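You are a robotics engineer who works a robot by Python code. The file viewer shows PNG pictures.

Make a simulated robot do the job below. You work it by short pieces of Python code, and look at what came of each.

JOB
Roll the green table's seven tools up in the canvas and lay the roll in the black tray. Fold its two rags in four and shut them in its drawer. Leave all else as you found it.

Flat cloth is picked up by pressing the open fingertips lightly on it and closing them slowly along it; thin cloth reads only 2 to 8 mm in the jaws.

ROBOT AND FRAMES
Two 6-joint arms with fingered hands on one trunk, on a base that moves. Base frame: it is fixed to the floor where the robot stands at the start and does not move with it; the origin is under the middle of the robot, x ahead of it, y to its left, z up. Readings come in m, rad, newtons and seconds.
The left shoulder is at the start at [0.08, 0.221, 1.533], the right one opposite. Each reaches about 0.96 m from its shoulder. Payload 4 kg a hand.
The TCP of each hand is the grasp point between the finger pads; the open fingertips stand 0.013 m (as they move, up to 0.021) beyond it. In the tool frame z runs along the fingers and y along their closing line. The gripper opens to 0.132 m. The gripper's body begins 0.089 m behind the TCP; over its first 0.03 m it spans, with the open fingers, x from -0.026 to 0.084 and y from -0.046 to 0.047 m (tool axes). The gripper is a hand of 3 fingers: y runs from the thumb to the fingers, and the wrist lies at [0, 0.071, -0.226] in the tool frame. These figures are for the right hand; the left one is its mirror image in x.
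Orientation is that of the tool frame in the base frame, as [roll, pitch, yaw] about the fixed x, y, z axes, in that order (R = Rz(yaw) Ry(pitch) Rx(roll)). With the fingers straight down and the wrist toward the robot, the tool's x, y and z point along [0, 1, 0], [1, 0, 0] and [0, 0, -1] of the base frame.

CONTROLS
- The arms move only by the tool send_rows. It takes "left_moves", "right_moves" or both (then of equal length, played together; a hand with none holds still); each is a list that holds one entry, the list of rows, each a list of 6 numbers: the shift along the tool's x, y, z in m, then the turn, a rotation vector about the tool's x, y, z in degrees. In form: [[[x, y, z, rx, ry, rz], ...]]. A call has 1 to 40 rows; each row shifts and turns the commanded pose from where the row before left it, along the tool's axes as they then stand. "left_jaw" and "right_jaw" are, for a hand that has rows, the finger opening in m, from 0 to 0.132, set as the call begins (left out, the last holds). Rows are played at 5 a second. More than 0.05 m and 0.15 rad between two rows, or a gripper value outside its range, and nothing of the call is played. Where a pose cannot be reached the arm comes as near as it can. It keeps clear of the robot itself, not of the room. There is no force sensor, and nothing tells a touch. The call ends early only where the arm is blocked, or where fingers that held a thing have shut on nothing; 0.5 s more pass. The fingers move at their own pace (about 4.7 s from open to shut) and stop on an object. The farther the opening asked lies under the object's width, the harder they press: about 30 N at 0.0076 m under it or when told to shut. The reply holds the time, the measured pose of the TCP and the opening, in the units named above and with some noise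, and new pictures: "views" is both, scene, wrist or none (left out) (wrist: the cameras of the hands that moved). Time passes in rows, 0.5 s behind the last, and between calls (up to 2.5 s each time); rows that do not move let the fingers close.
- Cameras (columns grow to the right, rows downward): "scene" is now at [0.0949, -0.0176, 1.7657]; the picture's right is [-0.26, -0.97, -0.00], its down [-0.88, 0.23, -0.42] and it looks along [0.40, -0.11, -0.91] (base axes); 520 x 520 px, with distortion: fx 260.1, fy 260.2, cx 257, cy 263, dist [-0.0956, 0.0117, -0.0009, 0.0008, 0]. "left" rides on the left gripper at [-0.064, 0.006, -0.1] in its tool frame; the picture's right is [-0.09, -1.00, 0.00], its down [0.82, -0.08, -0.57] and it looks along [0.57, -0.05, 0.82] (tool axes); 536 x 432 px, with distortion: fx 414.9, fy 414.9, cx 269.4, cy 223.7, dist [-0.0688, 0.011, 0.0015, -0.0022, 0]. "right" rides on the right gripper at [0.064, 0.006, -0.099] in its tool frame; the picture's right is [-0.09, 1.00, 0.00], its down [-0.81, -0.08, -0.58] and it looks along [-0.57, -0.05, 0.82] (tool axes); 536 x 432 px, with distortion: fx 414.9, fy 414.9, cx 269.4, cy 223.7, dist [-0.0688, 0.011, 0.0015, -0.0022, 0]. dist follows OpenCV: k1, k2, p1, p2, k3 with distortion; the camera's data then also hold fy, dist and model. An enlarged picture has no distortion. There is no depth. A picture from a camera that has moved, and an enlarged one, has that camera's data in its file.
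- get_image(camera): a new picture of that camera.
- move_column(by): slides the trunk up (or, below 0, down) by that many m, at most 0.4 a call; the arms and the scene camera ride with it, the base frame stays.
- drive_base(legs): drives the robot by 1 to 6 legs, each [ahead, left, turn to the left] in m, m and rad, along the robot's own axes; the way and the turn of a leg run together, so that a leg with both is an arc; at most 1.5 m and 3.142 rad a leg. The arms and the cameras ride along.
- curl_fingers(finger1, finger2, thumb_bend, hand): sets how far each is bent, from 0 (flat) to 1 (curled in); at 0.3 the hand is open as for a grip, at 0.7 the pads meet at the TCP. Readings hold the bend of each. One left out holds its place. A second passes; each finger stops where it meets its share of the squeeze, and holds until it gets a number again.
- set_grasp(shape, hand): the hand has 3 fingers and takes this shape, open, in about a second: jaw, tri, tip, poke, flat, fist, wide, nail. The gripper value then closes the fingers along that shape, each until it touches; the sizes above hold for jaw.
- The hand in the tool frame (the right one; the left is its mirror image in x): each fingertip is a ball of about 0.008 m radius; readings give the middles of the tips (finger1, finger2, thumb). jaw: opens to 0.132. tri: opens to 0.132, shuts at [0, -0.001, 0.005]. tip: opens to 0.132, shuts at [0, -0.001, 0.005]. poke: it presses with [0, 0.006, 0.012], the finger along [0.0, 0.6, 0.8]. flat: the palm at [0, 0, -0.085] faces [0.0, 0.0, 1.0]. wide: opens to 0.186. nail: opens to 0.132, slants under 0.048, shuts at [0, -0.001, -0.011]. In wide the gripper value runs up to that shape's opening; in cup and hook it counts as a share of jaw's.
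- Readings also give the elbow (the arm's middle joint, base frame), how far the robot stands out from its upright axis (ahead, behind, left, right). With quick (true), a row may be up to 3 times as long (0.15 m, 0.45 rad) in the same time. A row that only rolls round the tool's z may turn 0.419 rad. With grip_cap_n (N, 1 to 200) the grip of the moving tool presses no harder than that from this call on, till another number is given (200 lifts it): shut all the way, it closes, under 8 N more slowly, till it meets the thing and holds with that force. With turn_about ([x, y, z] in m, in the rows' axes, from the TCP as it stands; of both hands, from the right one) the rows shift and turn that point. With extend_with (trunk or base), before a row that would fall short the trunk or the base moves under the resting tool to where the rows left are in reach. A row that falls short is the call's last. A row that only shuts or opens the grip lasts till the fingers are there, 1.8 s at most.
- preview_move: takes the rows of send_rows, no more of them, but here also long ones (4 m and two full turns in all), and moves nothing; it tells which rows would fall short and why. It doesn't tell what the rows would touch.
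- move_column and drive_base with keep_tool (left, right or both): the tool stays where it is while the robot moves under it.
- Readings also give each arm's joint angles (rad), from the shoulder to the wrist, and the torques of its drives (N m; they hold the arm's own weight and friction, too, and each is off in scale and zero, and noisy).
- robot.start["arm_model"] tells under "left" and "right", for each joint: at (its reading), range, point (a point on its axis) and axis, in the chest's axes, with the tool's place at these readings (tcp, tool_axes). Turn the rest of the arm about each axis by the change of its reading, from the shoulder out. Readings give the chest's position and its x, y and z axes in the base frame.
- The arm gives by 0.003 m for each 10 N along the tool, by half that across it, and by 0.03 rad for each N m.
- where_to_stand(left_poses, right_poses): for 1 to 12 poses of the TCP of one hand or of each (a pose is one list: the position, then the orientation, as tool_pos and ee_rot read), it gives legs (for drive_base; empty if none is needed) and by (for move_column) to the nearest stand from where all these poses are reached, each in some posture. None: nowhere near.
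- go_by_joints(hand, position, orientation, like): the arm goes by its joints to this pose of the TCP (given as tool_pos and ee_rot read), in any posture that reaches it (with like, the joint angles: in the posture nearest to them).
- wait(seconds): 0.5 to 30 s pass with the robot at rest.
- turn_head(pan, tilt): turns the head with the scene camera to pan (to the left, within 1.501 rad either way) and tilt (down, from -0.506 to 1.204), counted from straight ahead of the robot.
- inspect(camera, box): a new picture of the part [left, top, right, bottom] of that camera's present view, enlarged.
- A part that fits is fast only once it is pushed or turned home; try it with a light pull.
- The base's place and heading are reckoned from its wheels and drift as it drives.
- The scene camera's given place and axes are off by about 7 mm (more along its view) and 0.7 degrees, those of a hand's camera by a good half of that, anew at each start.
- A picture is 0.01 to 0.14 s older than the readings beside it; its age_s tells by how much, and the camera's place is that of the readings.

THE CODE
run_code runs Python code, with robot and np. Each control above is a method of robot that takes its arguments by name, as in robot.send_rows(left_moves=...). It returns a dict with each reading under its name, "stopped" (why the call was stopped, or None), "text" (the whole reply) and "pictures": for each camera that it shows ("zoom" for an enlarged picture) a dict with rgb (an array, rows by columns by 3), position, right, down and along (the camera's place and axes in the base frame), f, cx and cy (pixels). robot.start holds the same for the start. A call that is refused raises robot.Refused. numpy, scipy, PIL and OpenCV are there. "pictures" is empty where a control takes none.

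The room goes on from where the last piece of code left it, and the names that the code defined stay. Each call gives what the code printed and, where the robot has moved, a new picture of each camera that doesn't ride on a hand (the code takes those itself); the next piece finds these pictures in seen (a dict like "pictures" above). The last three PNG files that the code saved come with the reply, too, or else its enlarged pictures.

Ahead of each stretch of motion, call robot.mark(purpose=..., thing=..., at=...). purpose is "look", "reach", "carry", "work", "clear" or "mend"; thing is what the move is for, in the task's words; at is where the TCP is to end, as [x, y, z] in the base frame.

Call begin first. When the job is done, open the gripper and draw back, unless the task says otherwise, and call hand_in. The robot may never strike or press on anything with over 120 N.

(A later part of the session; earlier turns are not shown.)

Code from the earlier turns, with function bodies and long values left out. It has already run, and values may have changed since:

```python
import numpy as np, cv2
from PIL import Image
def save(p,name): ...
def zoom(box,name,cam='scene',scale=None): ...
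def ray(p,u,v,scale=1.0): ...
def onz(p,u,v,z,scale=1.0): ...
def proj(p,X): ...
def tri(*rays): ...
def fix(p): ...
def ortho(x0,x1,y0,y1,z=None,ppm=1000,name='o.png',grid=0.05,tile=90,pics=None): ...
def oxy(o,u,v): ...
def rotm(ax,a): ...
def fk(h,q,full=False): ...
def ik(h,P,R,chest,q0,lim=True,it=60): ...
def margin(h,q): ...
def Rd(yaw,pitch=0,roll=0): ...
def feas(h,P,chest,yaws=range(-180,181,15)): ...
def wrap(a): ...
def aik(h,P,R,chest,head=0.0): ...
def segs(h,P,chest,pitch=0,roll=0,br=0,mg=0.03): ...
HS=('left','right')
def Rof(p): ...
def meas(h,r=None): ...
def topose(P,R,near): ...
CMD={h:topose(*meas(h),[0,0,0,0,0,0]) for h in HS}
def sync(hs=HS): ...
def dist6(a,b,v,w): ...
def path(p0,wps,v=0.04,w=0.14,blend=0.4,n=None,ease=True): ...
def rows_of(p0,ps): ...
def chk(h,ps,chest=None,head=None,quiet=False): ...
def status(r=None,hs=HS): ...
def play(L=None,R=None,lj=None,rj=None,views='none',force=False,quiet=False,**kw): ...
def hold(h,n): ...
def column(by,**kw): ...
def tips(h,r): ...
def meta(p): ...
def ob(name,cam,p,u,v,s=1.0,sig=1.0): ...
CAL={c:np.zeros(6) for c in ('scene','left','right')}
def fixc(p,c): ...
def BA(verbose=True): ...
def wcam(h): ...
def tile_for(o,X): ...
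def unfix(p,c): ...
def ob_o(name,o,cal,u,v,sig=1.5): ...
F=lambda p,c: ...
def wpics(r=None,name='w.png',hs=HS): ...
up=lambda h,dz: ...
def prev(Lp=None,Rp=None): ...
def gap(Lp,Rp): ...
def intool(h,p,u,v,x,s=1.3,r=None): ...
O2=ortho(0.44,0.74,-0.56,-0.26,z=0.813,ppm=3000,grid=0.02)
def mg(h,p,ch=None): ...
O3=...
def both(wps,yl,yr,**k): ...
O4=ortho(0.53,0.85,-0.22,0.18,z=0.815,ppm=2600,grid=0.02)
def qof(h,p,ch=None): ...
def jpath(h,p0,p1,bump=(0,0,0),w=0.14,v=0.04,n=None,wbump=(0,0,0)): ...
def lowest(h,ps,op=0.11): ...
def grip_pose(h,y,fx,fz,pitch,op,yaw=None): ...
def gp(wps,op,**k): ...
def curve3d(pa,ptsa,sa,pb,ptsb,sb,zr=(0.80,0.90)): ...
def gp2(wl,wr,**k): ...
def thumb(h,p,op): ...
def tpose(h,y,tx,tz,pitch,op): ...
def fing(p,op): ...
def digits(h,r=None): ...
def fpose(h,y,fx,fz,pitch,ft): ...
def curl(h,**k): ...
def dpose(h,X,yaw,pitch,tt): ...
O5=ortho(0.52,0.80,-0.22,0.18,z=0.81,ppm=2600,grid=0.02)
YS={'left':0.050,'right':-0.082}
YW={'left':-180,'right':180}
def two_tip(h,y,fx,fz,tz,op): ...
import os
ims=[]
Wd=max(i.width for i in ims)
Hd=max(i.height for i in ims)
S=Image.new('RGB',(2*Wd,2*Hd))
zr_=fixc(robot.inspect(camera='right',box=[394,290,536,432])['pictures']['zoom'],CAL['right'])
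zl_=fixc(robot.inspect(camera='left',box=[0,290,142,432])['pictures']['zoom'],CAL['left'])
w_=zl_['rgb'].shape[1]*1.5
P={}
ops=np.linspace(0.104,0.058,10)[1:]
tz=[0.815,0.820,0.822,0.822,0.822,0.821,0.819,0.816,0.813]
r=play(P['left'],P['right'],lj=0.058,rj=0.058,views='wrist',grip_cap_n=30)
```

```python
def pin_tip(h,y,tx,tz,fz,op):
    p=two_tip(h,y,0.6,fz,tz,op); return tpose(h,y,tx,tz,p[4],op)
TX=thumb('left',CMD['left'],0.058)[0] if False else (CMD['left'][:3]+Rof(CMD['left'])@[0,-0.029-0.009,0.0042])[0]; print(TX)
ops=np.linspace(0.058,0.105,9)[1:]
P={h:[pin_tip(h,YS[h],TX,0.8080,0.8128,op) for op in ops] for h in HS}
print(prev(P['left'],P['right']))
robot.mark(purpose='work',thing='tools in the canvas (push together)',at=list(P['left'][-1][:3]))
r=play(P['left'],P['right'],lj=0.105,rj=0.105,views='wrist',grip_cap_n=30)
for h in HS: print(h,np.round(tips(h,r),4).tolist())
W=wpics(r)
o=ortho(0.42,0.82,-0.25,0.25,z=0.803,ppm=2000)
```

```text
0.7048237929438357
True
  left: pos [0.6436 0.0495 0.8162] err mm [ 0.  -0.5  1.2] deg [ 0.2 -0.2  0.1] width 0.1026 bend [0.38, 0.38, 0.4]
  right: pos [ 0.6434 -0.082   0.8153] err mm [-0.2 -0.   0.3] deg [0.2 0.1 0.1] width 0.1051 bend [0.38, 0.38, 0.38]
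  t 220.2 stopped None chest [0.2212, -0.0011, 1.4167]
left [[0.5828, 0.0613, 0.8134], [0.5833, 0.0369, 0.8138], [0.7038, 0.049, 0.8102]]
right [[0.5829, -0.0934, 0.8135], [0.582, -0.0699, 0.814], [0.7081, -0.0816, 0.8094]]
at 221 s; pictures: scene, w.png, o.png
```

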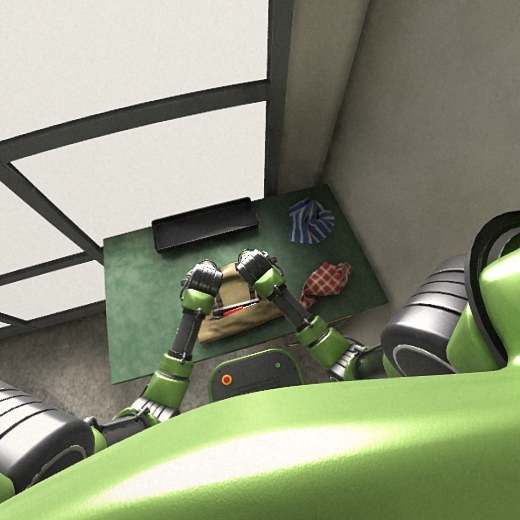

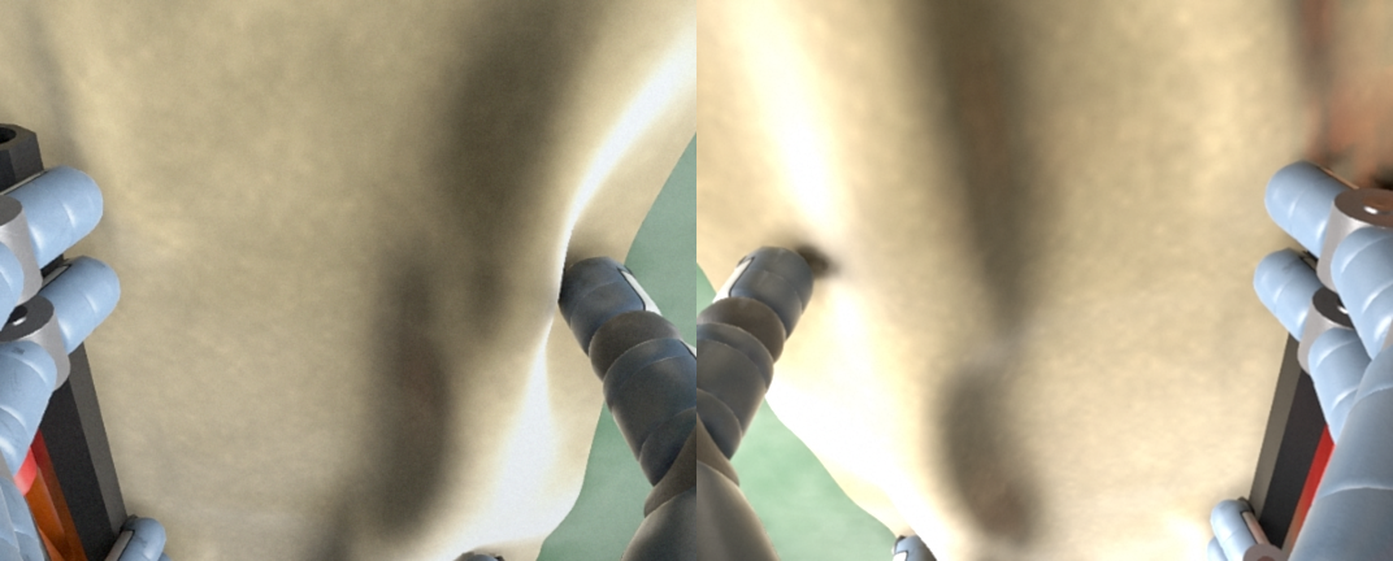

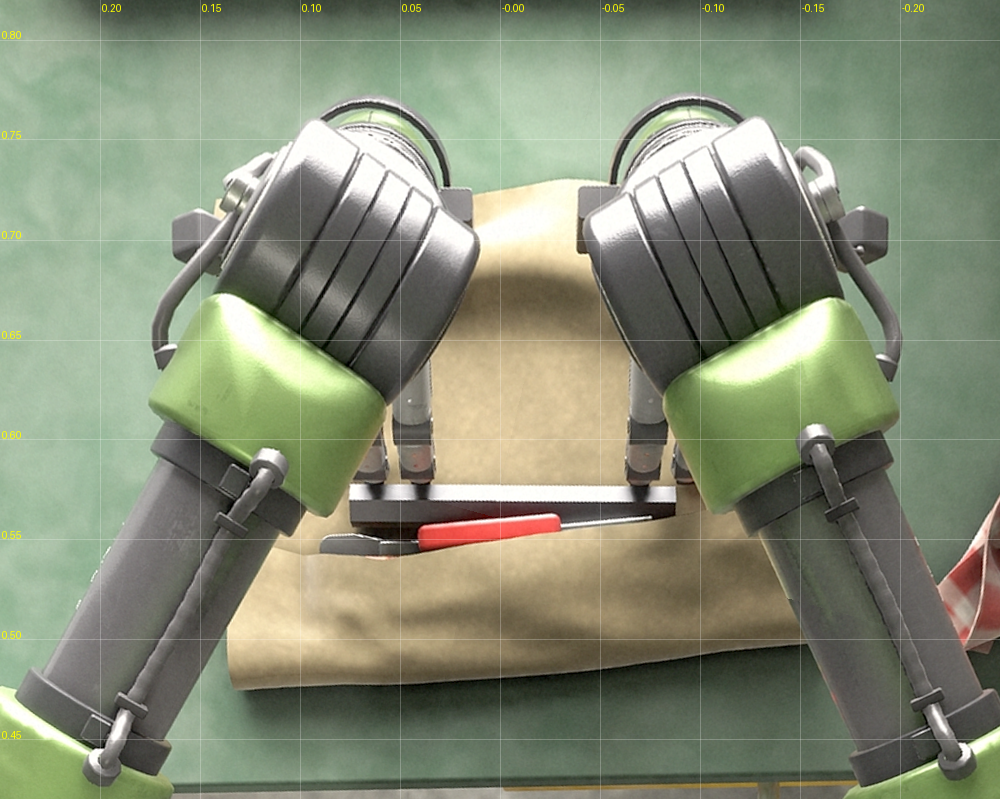

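```python
for pit in (0,12,25,35):
    P={}
    for h,x in (('left',0.50),('right',0.518)):
        c=CMD[h]
        P[h]=path(c,[(c[0]+0.002,c[1],c[2]+0.05,YW[h],0,0,0.025),(x+0.01,YS[h],0.875,YW[h],pit,0),(x,YS[h],0.828,YW[h],pit,0,0.02)])
    print(pit,prev(P['left'],P['right']))
z2=zoom([190,280,290,350],'z2.png',scale=2.4)
```

```text
0 True
12 True
25 True
35 True
at 221 s; pictures: scene, z2.png
```

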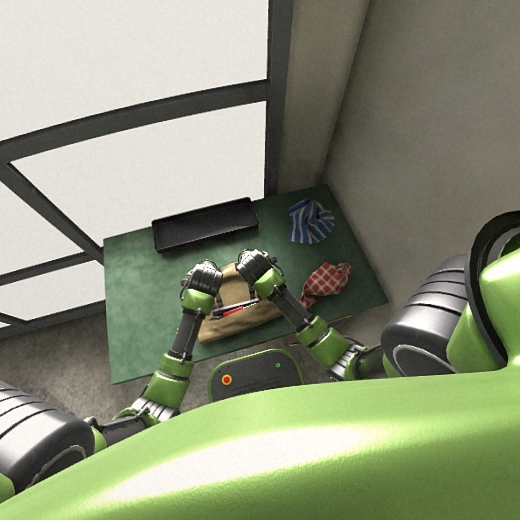

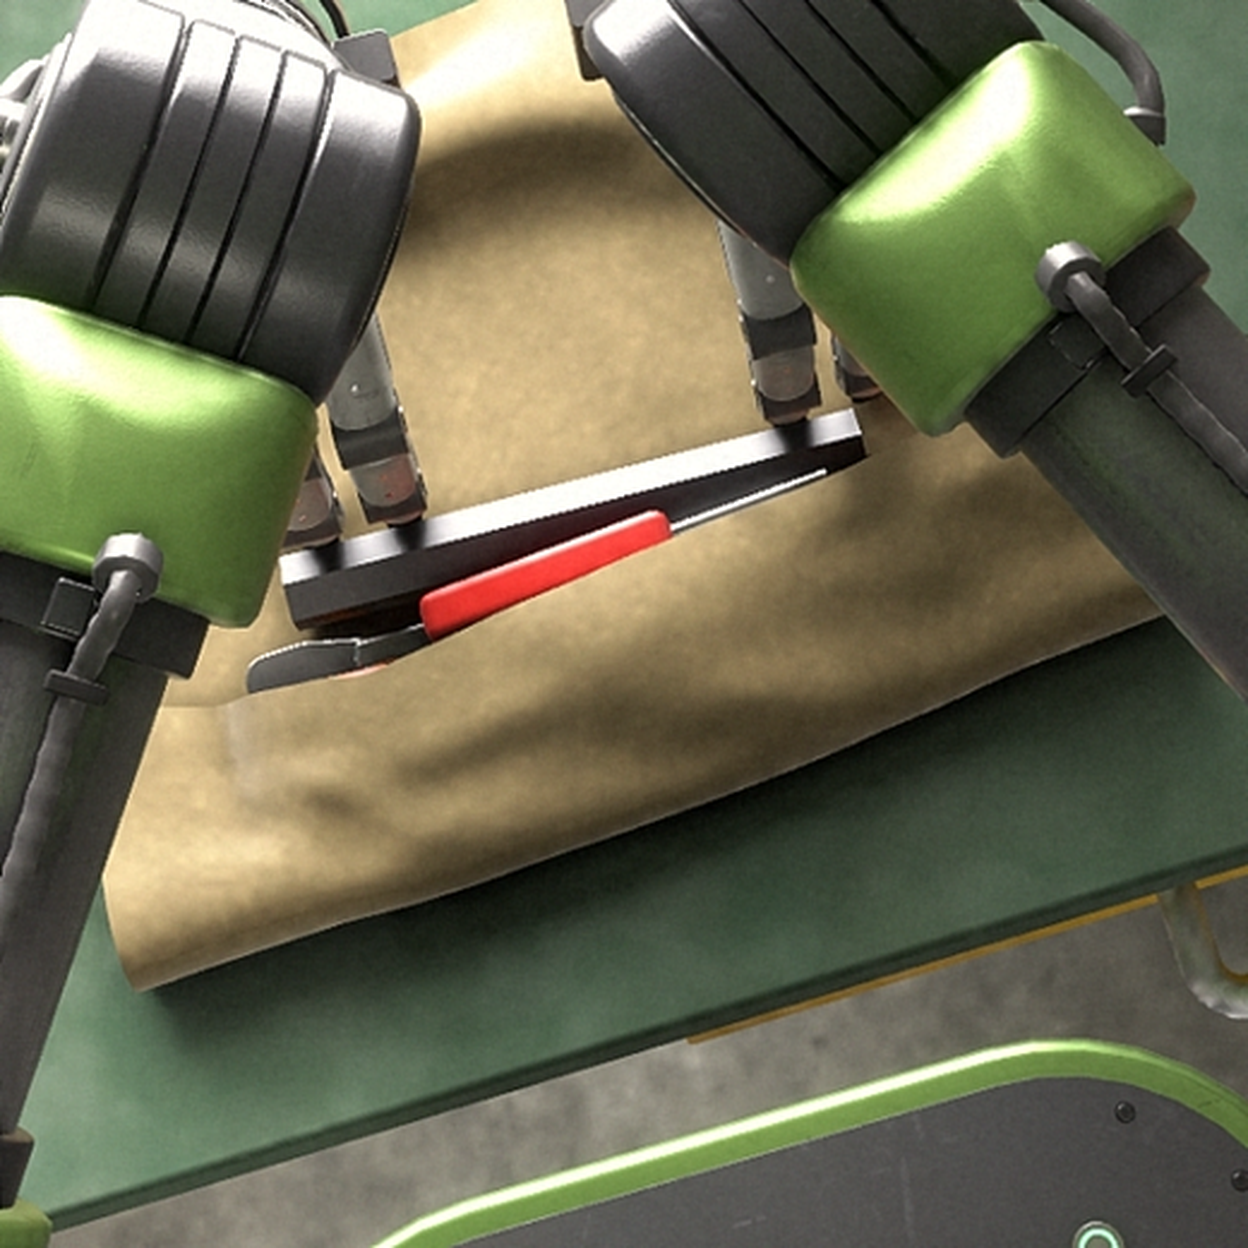

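```python
YS={'left':0.052,'right':-0.082}
P={}
for h,x in (('left',0.50),('right',0.518)):
    c=CMD[h]
    P[h]=path(c,[(c[0]+0.002,c[1],c[2]+0.055,YW[h],0,0,0.025),(x+0.02,YS[h],0.885,YW[h],12,0,0.03),(x,YS[h],0.868,YW[h],15,0,0.02)])
print(len(P['left']),len(P['right']),prev(P['left'],P['right']))
robot.mark(purpose='mend',thing='canvas hem',at=[0.50,YS['left'],0.828])
r=play(P['left'],P['right'],lj=0.046,rj=0.046,views='wrist',grip_cap_n=30)
W=wpics(r)
o=ortho(0.42,0.82,-0.25,0.25,z=0.803,ppm=2000)
```

```text
9 8 True
  left: pos [0.4984 0.0517 0.8682] err mm [-1.6 -0.3  0.2] deg [ 0.  -0.2  0.3] width 0.0456 bend [0.56, 0.56, 0.56]
  right: pos [ 0.5169 -0.0822  0.8687] err mm [-1.1 -0.2  0.7] deg [ 0.2  0.  -0.1] width 0.045 bend [0.56, 0.56, 0.56]
  t 223.1 stopped None chest [0.2201, -0.0011, 1.4168]
at 223 s; pictures: scene, w.png, o.png
```

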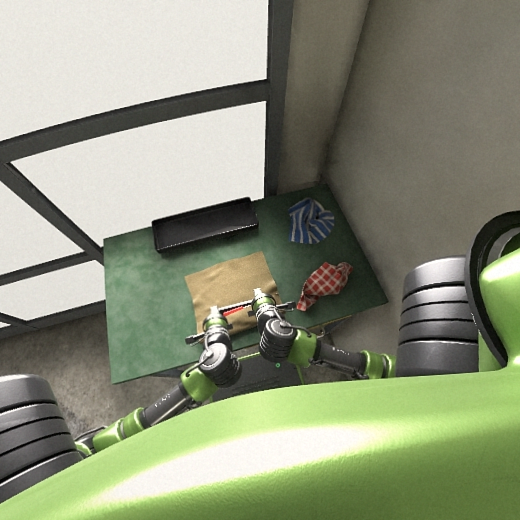

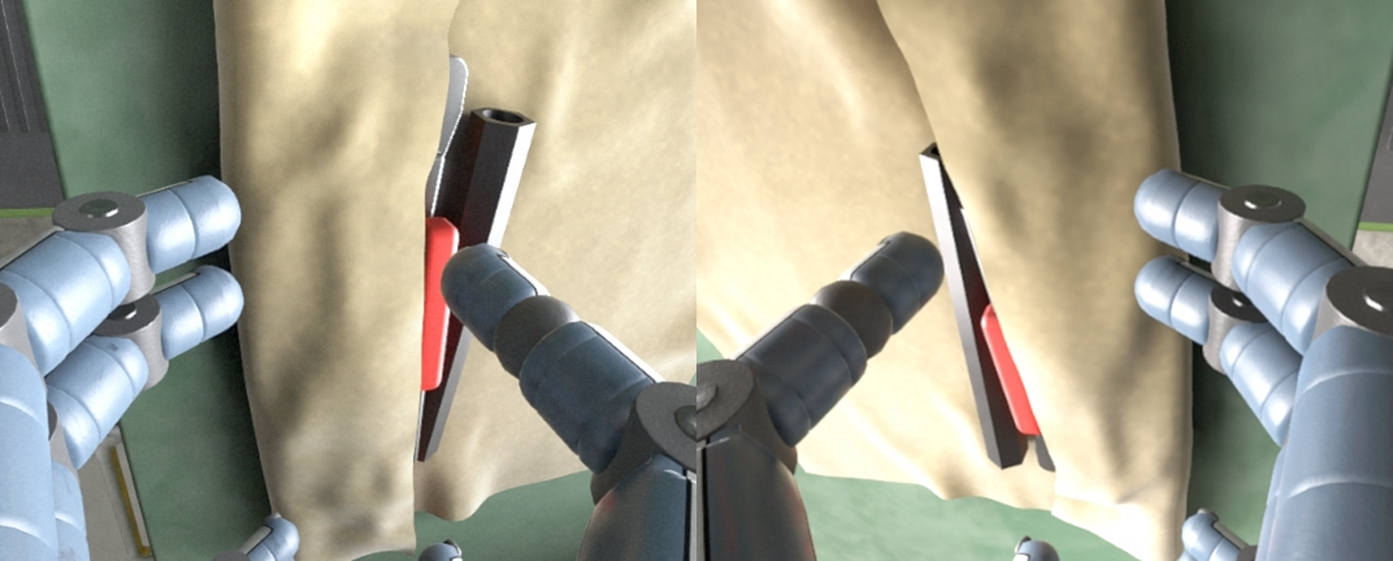

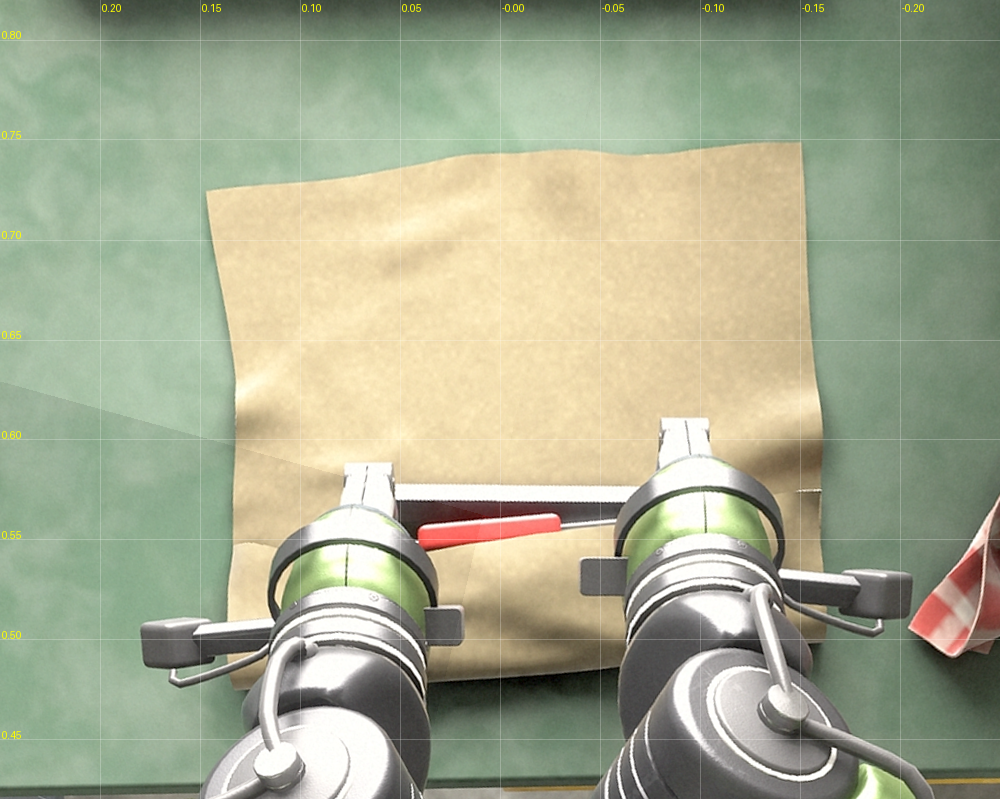

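```python
def T2(l,r_): 
    X,e=tri(ray(W['left'],l[0],l[1],1.3),ray(W['right'],r_[0]-697,r_[1],1.3)); return np.round(X,4),np.round(e,4)
print('red L end',T2((447,218),(1026,435)))
print('red R end',T2((437,389),(984,311)))
print('hex L end',T2((536,122),(1002,469)))
print('hex R end',T2((427,461),(921,152)))
print('blade',T2((462,58),(1045,470)))
for h,pts,ox in (('left',[(215,20),(222,180),(245,380),(272,510),(448,50),(432,170),(424,230),(421,350)],0),('right',[(1165,20),(1182,170),(1192,350),(1187,500),(905,60),(935,145),(965,215),(992,303)],697)):
    for u,v in pts: print(h,(u,v),[np.round(onz(W[h],u-ox,v,z,1.3)[:2],3).tolist() for z in (0.812,0.825,0.838)])
zl=robot.inspect(camera='left',box=[150,0,430,260])['pictures']['zoom']['rgb']
zr=robot.inspect(camera='right',box=[130,0,410,260])['pictures']['zoom']['rgb']
im=np.hstack([zl,zr]); im=(255*(im/255.)**1.5).astype(np.uint8); Image.fromarray(im).resize((int(im.shape[1]*1.4),int(im.shape[0]*1.4)),Image.LANCZOS).save('z1.png')
```

```text
red L end (array([0.5488, 0.0409, 0.8204]), array([0.0006, 0.0006]))
red R end (array([ 0.5557, -0.033 ,  0.8272]), array([0.0011, 0.0011]))
hex L end (array([0.5688, 0.0741, 0.8196]), array([0.0029, 0.0029]))
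hex R end (array([ 0.5675, -0.0908,  0.8211]), array([0.0009, 0.0009]))
blade (array([0.5497, 0.0885, 0.8046]), array([0.0004, 0.0004]))
left (215, 20) [[0.476, 0.096], [0.475, 0.098], [0.474, 0.1]]
left (222, 180) [[0.476, 0.052], [0.475, 0.058], [0.475, 0.064]]
left (245, 380) [[0.482, -0.031], [0.481, -0.018], [0.479, -0.005]]
left (272, 510) [[0.494, -0.122], [0.491, -0.102], [0.489, -0.081]]
left (448, 50) [[0.541, 0.092], [0.535, 0.094], [0.529, 0.097]]
left (432, 170) [[0.543, 0.054], [0.537, 0.06], [0.53, 0.066]]
left (424, 230) [[0.545, 0.032], [0.538, 0.04], [0.532, 0.047]]
left (421, 350) [[0.554, -0.025], [0.547, -0.013], [0.54, -0.0]]
right (1165, 20) [[0.495, -0.124], [0.494, -0.126], [0.493, -0.128]]
right (1182, 170) [[0.489, -0.082], [0.488, -0.088], [0.488, -0.094]]
right (1192, 350) [[0.481, -0.012], [0.481, -0.023], [0.482, -0.035]]
right (1187, 500) [[0.477, 0.083], [0.477, 0.063], [0.478, 0.044]]
right (905, 60) [[0.572, -0.117], [0.565, -0.119], [0.557, -0.122]]
right (935, 145) [[0.568, -0.089], [0.561, -0.094], [0.554, -0.099]]
right (965, 215) [[0.562, -0.064], [0.556, -0.071], [0.549, -0.078]]
right (992, 303) [[0.558, -0.025], [0.552, -0.036], [0.546, -0.046]]
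at 223 s; pictures: z1.png
```

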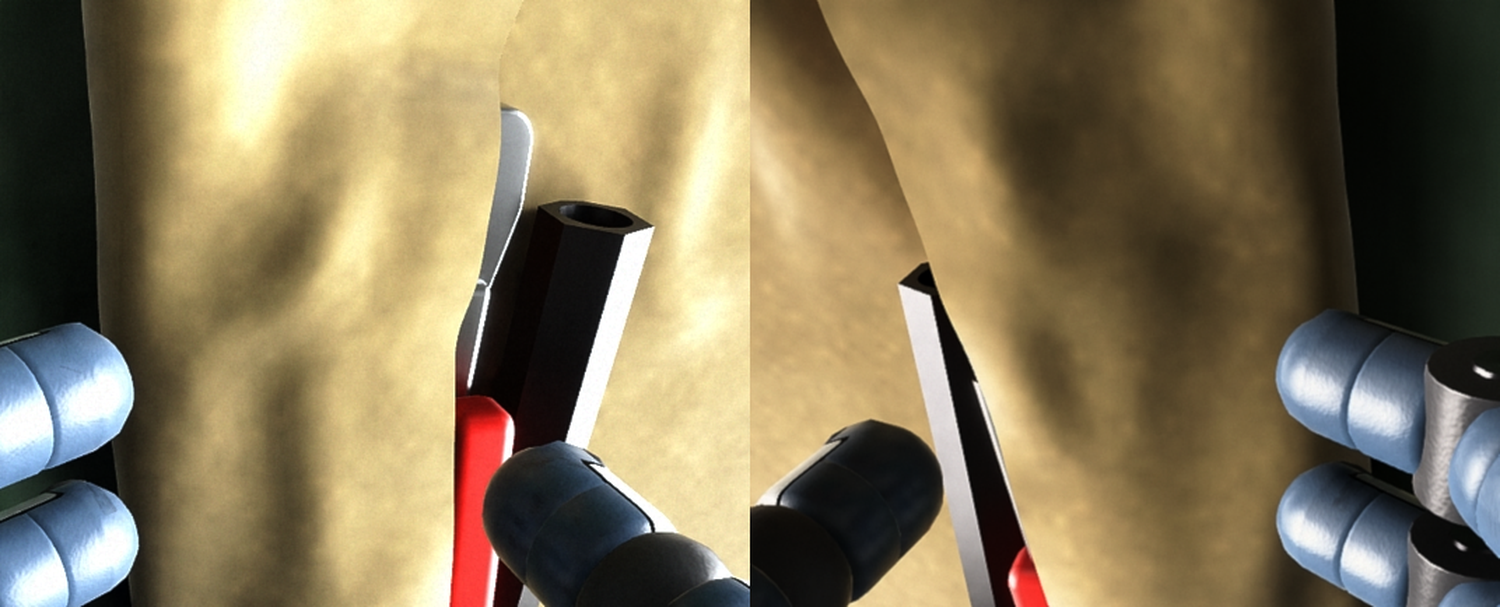

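```python
OP={'left':0.050,'right':0.056}
G={'left':two_tip('left',YS['left'],0.465,0.8135,0.832,OP['left']),'right':two_tip('right',YS['right'],0.478,0.8135,0.837,OP['right'])}
print(G)
P={h:path(CMD[h],[tuple(G[h]+[0,0,0.015,0,0,0])+(0.015,),tuple(G[h])+(0.005,)],n=6) for h in HS}
print(prev(P['left'],P['right']))
r=play(P['left'],P['right'],lj=OP['left'],rj=OP['right'],views='wrist')
for h in HS: print(h,np.round(tips(h,r),4).tolist())
W=wpics(r)
```

```text
{'left': array([   0.4955,    0.052 ,    0.8271, -180.    ,   15.3435,    0.    ]), 'right': array([  0.5107,  -0.082 ,   0.8295, 180.    ,  18.1499,   0.    ])}
True
  left: pos [0.494  0.0516 0.8283] err mm [-1.5 -0.4  1.2] deg [-0.   0.1  0.2] width 0.0496 bend [0.55, 0.55, 0.55]
  right: pos [ 0.5096 -0.0818  0.8316] err mm [-1.1  0.2  2.1] deg [ 0.   0.1 -0.1] width 0.0552 bend [0.53, 0.53, 0.53]
  t 224.7 stopped None chest [0.2197, -0.0011, 1.4169]
left [[0.4635, 0.0633, 0.815], [0.4631, 0.0386, 0.8151], [0.5277, 0.0518, 0.834]]
right [[0.4766, -0.0936, 0.8151], [0.4771, -0.0697, 0.8158], [0.546, -0.0813, 0.8395]]
at 225 s; pictures: scene, w.png
```

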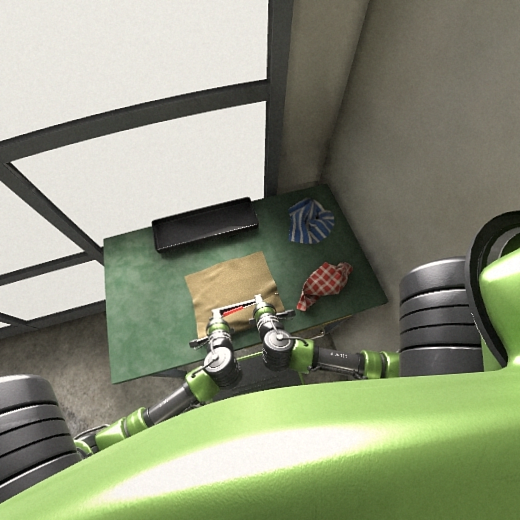

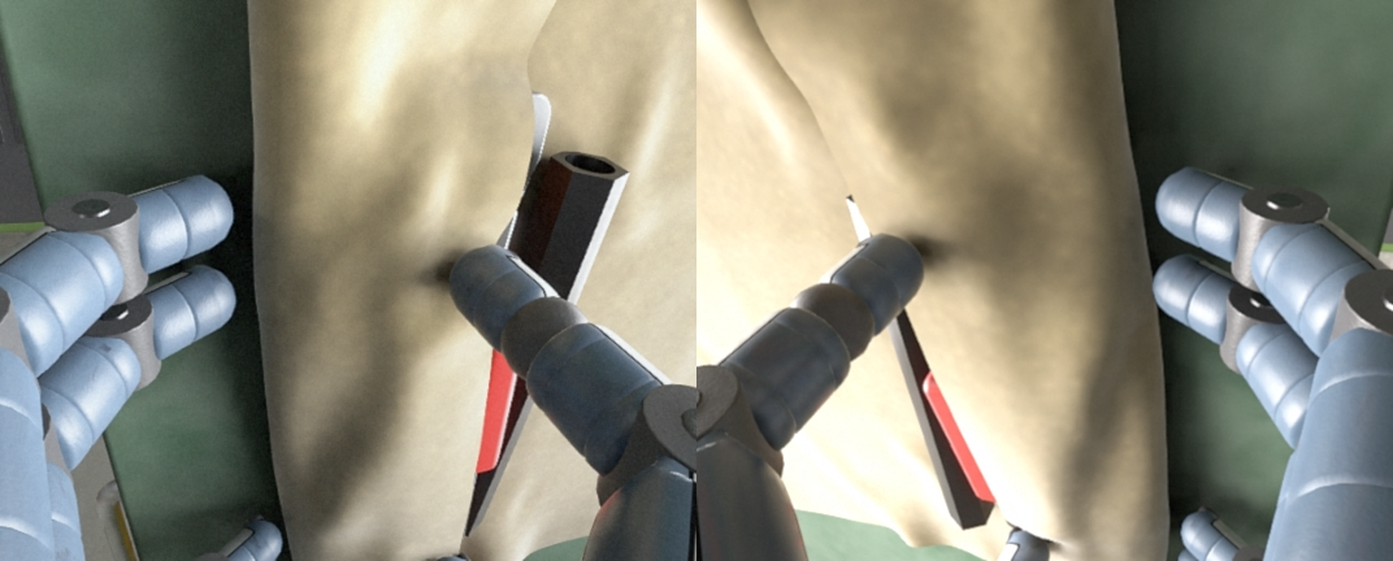

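```python
P={}
for h,tx,tz,p0 in (('left',0.5285,0.8325,15.3),('right',0.547,0.8378,18.1)):
    n=11; ops=np.clip(OP[h]-0.005*np.arange(1,n+1),0.004,1)
    P[h]=[tpose(h,YS[h],tx,tz+0.0002*k,p0+(13-p0)*(k+1)/n,op) for k,op in enumerate(ops)]
print(prev(P['left'],P['right']))
robot.mark(purpose='mend',thing='canvas hem (pinch)',at=list(P['left'][-1][:3]))
r=play(P['left'],P['right'],lj=0.0,rj=0.0,views='wrist',grip_cap_n=10)
for h in HS: print(h,np.round(tips(h,r),4).tolist())
W=wpics(r)
o=ortho(0.42,0.82,-0.25,0.25,z=0.803,ppm=2000)
```

```text
True
  left: pos [0.5155 0.0511 0.8373] err mm [-1.3 -0.9  1.2] deg [ 0.  -0.1  0.2] width 0.0 bend [0.7, 0.7, 0.7]
  right: pos [ 0.5336 -0.0823  0.8431] err mm [-1.7 -0.3  1.7] deg [ 0.2 -0.1  0.2] width 0.0 bend [0.71, 0.7, 0.7]
  t 227.4 stopped None chest [0.2195, -0.001, 1.4168]
left [[0.5125, 0.0624, 0.8286], [0.5111, 0.0391, 0.8294], [0.5253, 0.0513, 0.8348]]
right [[0.5306, -0.094, 0.8351], [0.5284, -0.0701, 0.8343], [0.5446, -0.0823, 0.8394]]
at 228 s; pictures: scene, w.png, o.png
```

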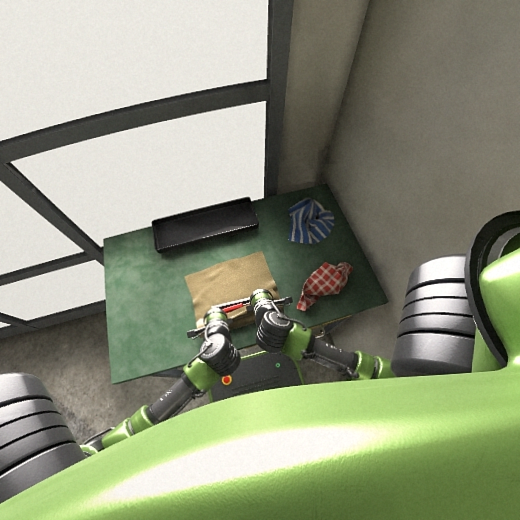

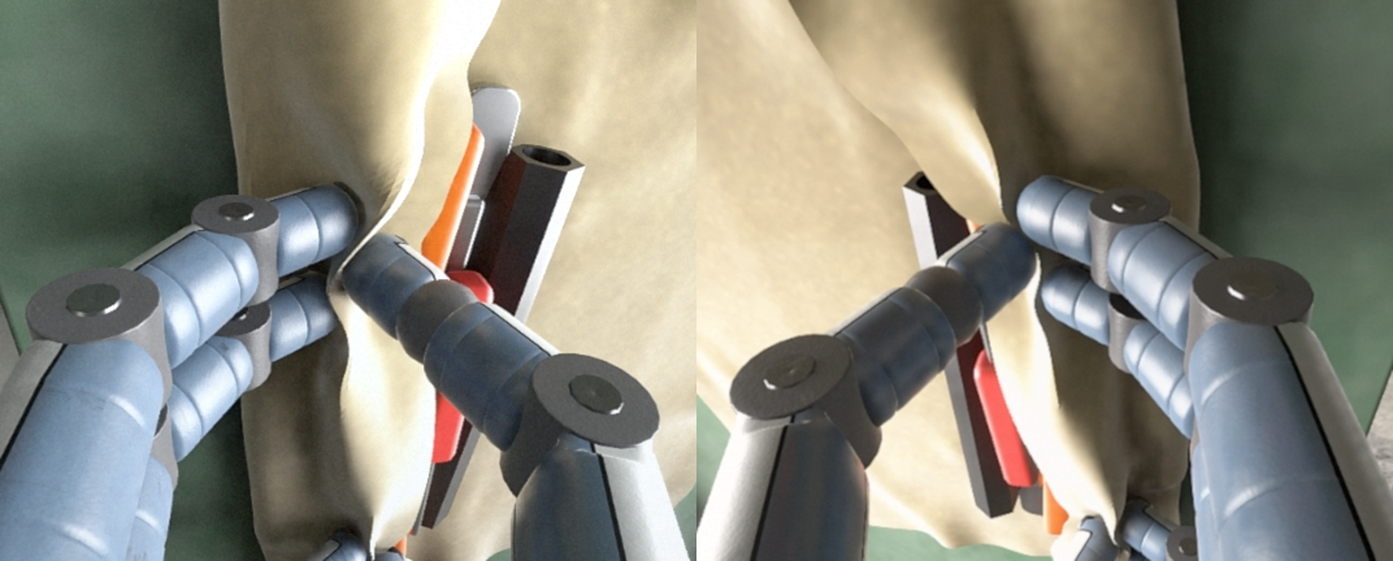

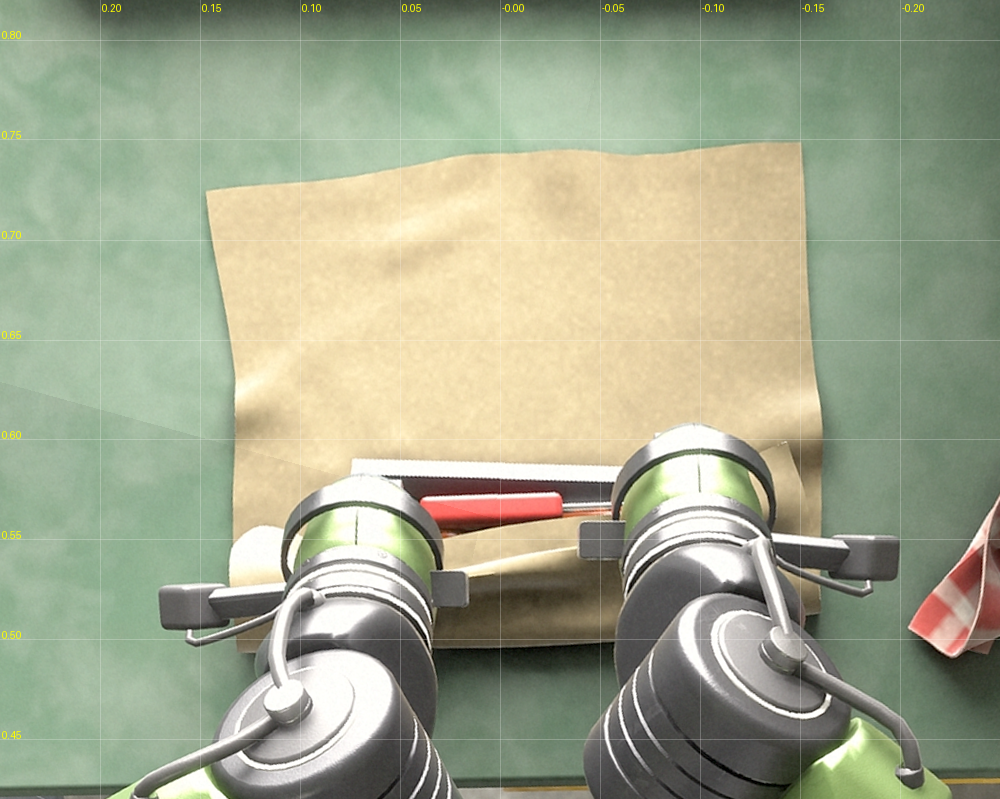

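```python
P={}
for h,dx,dz in (('left',0,0),('right',0.008,0.003)):
    P[h]=path(CMD[h],[(0.526+dx*1.7,YS[h],0.866+dz,YW[h],8,0,0.008),(0.55+dx,YS[h],0.872+dz,YW[h],0,0,0.008),(0.568+dx,YS[h],0.860+dz,YW[h],-8,0,0.008)],n=11)
print(len(P['left']),len(P['right']),prev(P['left'],P['right']))
robot.mark(purpose='work',thing='canvas hem (draw over the tools)',at=list(P['left'][-1][:3]))
r=play(P['left'],P['right'],lj=0.0,rj=0.0,views='wrist',grip_cap_n=16)
W=wpics(r)
o=ortho(0.42,0.82,-0.25,0.25,z=0.803,ppm=2000)
```

```text
11 11 True
  left: pos [0.5679 0.0513 0.8602] err mm [-0.1 -0.7  0.2] deg [-0.1 -0.1  0.1] width 0.0 bend [0.7, 0.71, 0.7]
  right: pos [ 0.5761 -0.0821  0.8631] err mm [ 0.1 -0.1  0.1] deg [-0.2 -0.2  0.2] width 0.0 bend [0.72, 0.71, 0.7]
  t 230.8 stopped None chest [0.2213, -0.0011, 1.4168]
at 231 s; pictures: scene, w.png, o.png
```

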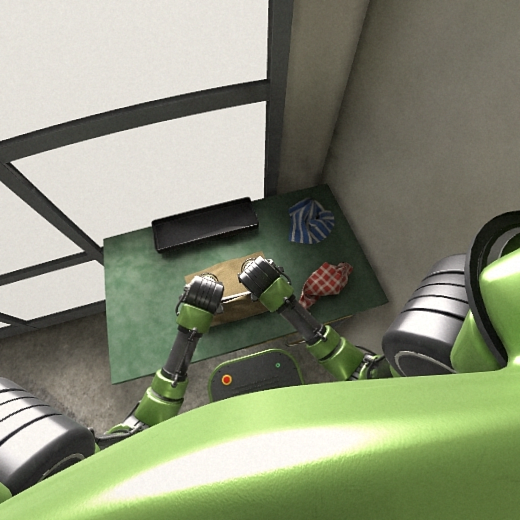

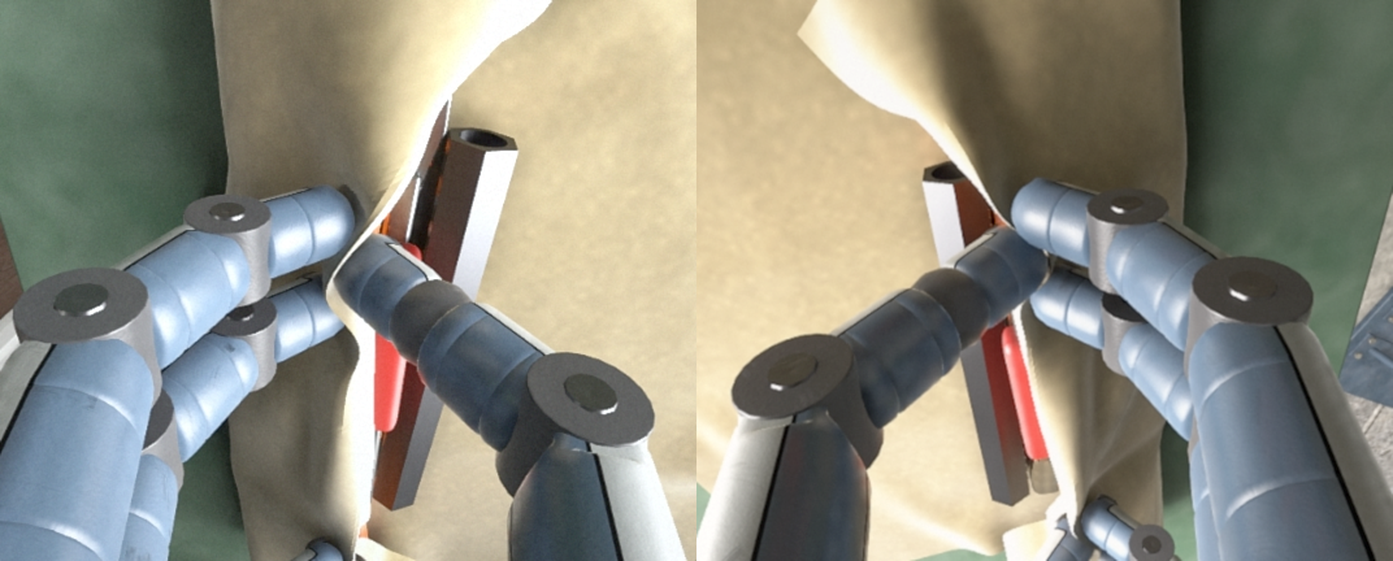

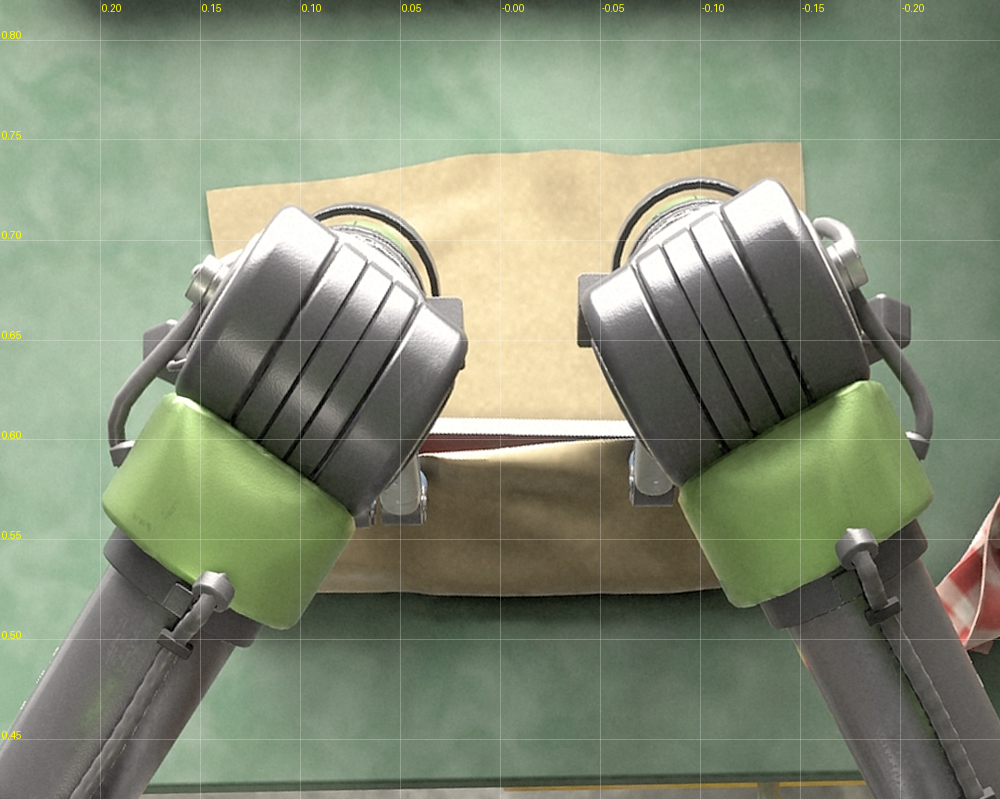

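```python
P={}
for h,dx in (('left',0),('right',0.004)):
    P[h]=path(CMD[h],[(0.582+dx,YS[h],0.847,YW[h],-12,0,0.008)])
r=play(P['left'],P['right'],quiet=True)
P={}
for h in HS:
    F=CMD[h][:3]+Rof(CMD[h])@[0,0.008,0.005]; n=8
    P[h]=[grip_pose(h,YS[h],F[0],F[2]-0.0002*k,-12+8*(k+1)/n,0.0055*(k+1),YW[h]) for k in range(n)]
robot.mark(purpose='clear',thing='canvas hem',at=list(P['left'][-1][:3]))
r=play(P['left'],P['right'],lj=0.044,rj=0.044,views='wrist',grip_cap_n=16)
for h in HS: print(h,np.round(tips(h,r),4).tolist())
W=wpics(r)
o=ortho(0.42,0.82,-0.25,0.25,z=0.803,ppm=2000)
```

```text
left: pos [0.6032 0.0521 0.8452] err mm [-0.2  0.1 -0.1] deg [ 0.  -0.   0.1] width 0.045 bend [0.57, 0.57, 0.56]
  right: pos [ 0.6074 -0.0816  0.8452] err mm [-0.   0.4 -0.1] deg [0.2 0.1 0.3] width 0.0437 bend [0.57, 0.57, 0.57]
  t 234.4 stopped None chest [0.221, -0.0011, 1.4168]
left [[0.5726, 0.064, 0.8425], [0.573, 0.0398, 0.842], [0.6336, 0.0521, 0.8391]]
right [[0.5776, -0.0929, 0.8425], [0.5769, -0.0698, 0.8422], [0.6389, -0.081, 0.8388]]
at 234 s; pictures: scene, w.png, o.png
```

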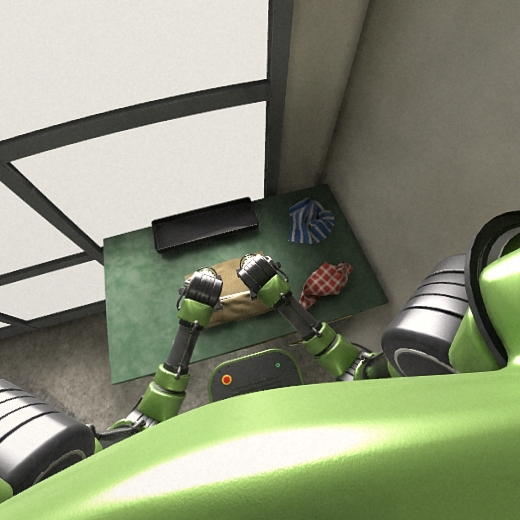

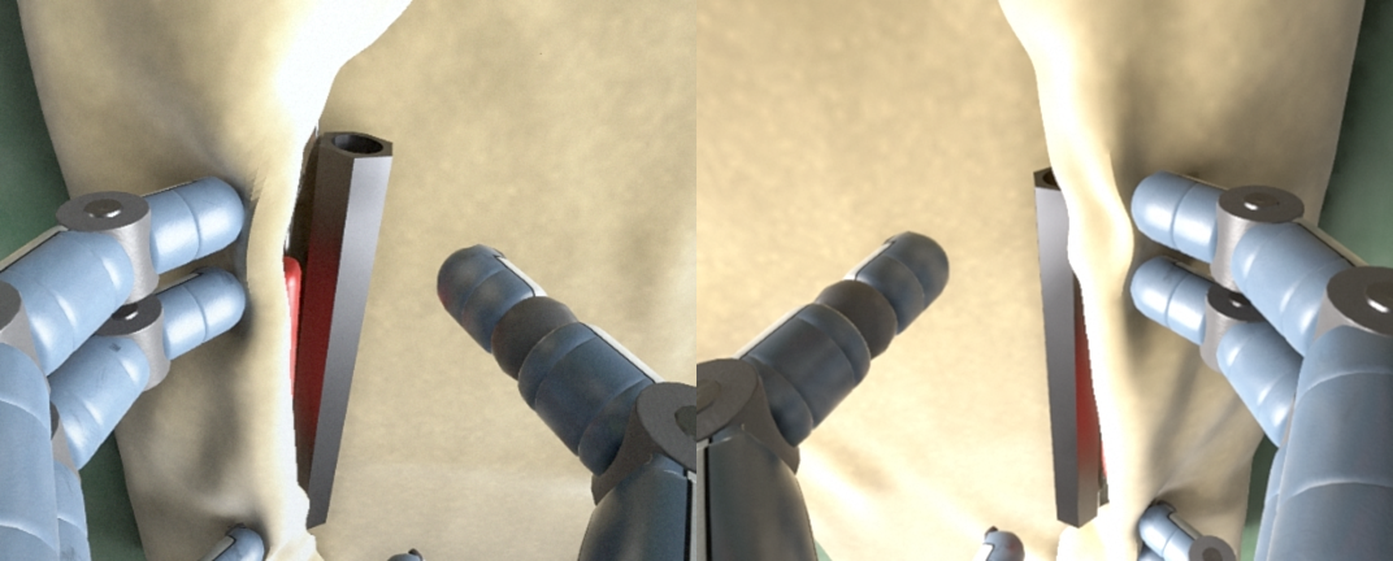

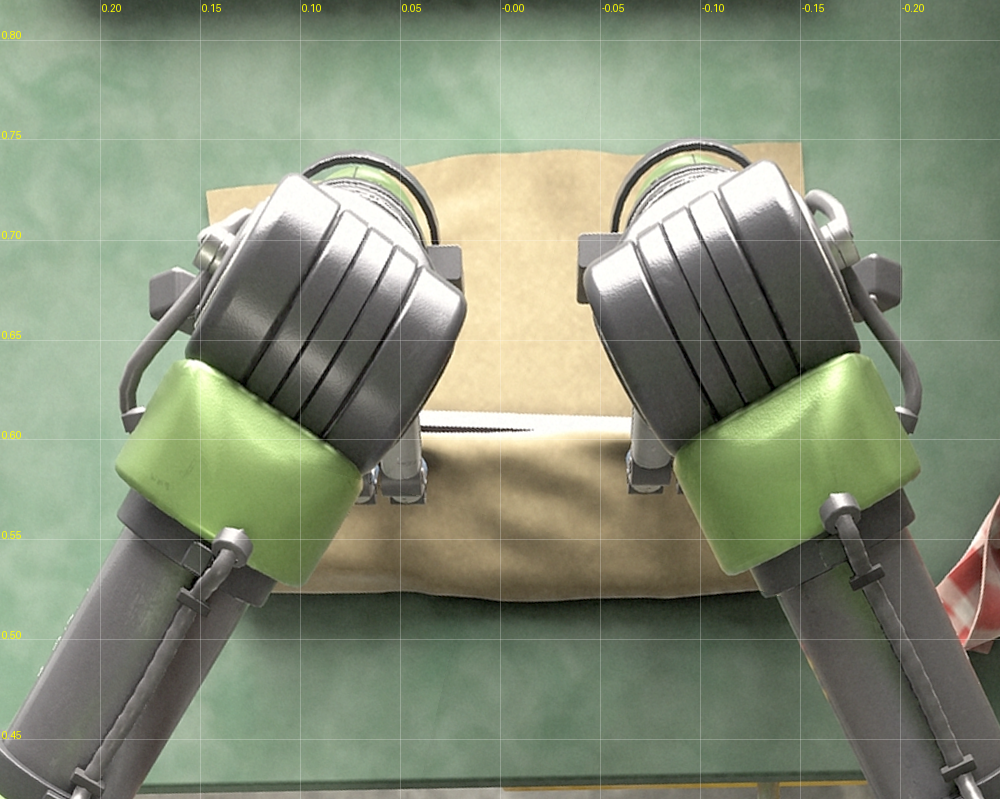

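```python
P={}
YE={'left':0.064,'right':-0.084}
for h,dx,xe in (('left',0,0.733),('right',0.003,0.743)):
    a=grip_pose(h,YS[h],0.598+dx,0.8375,-2,0.04,YW[h]); b=grip_pose(h,YS[h],0.622+dx,0.8300,0,0.036,YW[h])
    P[h]=path(CMD[h],[tuple(a)+(0.008,),tuple(b)+(0.008,),(0.675,YE[h],0.842,YW[h],0,0,0.018),(xe-0.031,YE[h],0.835,YW[h],0,0,0.018)],n=11)
print(len(P['left']),len(P['right']),prev(P['left'],P['right']))
robot.mark(purpose='work',thing='canvas hem (smooth over the tools)',at=list(P['left'][-1][:3]))
r=play(P['left'],P['right'],lj=0.034,rj=0.034,views='wrist',grip_cap_n=16)
W=wpics(r)
o=ortho(0.42,0.82,-0.25,0.25,z=0.803,ppm=2000)
```

```text
11 11 True
  left: pos [0.7021 0.064  0.8353] err mm [0.1 0.  0.3] deg [0.1 0.  0.1] width 0.0332 bend [0.6, 0.59, 0.6]
  right: pos [ 0.7116 -0.0841  0.8354] err mm [-0.4 -0.1  0.4] deg [0.1 0.2 0.3] width 0.0338 bend [0.6, 0.6, 0.6]
  t 237.4 stopped None chest [0.2218, -0.001, 1.4168]
at 237 s; pictures: scene, w.png, o.png
```

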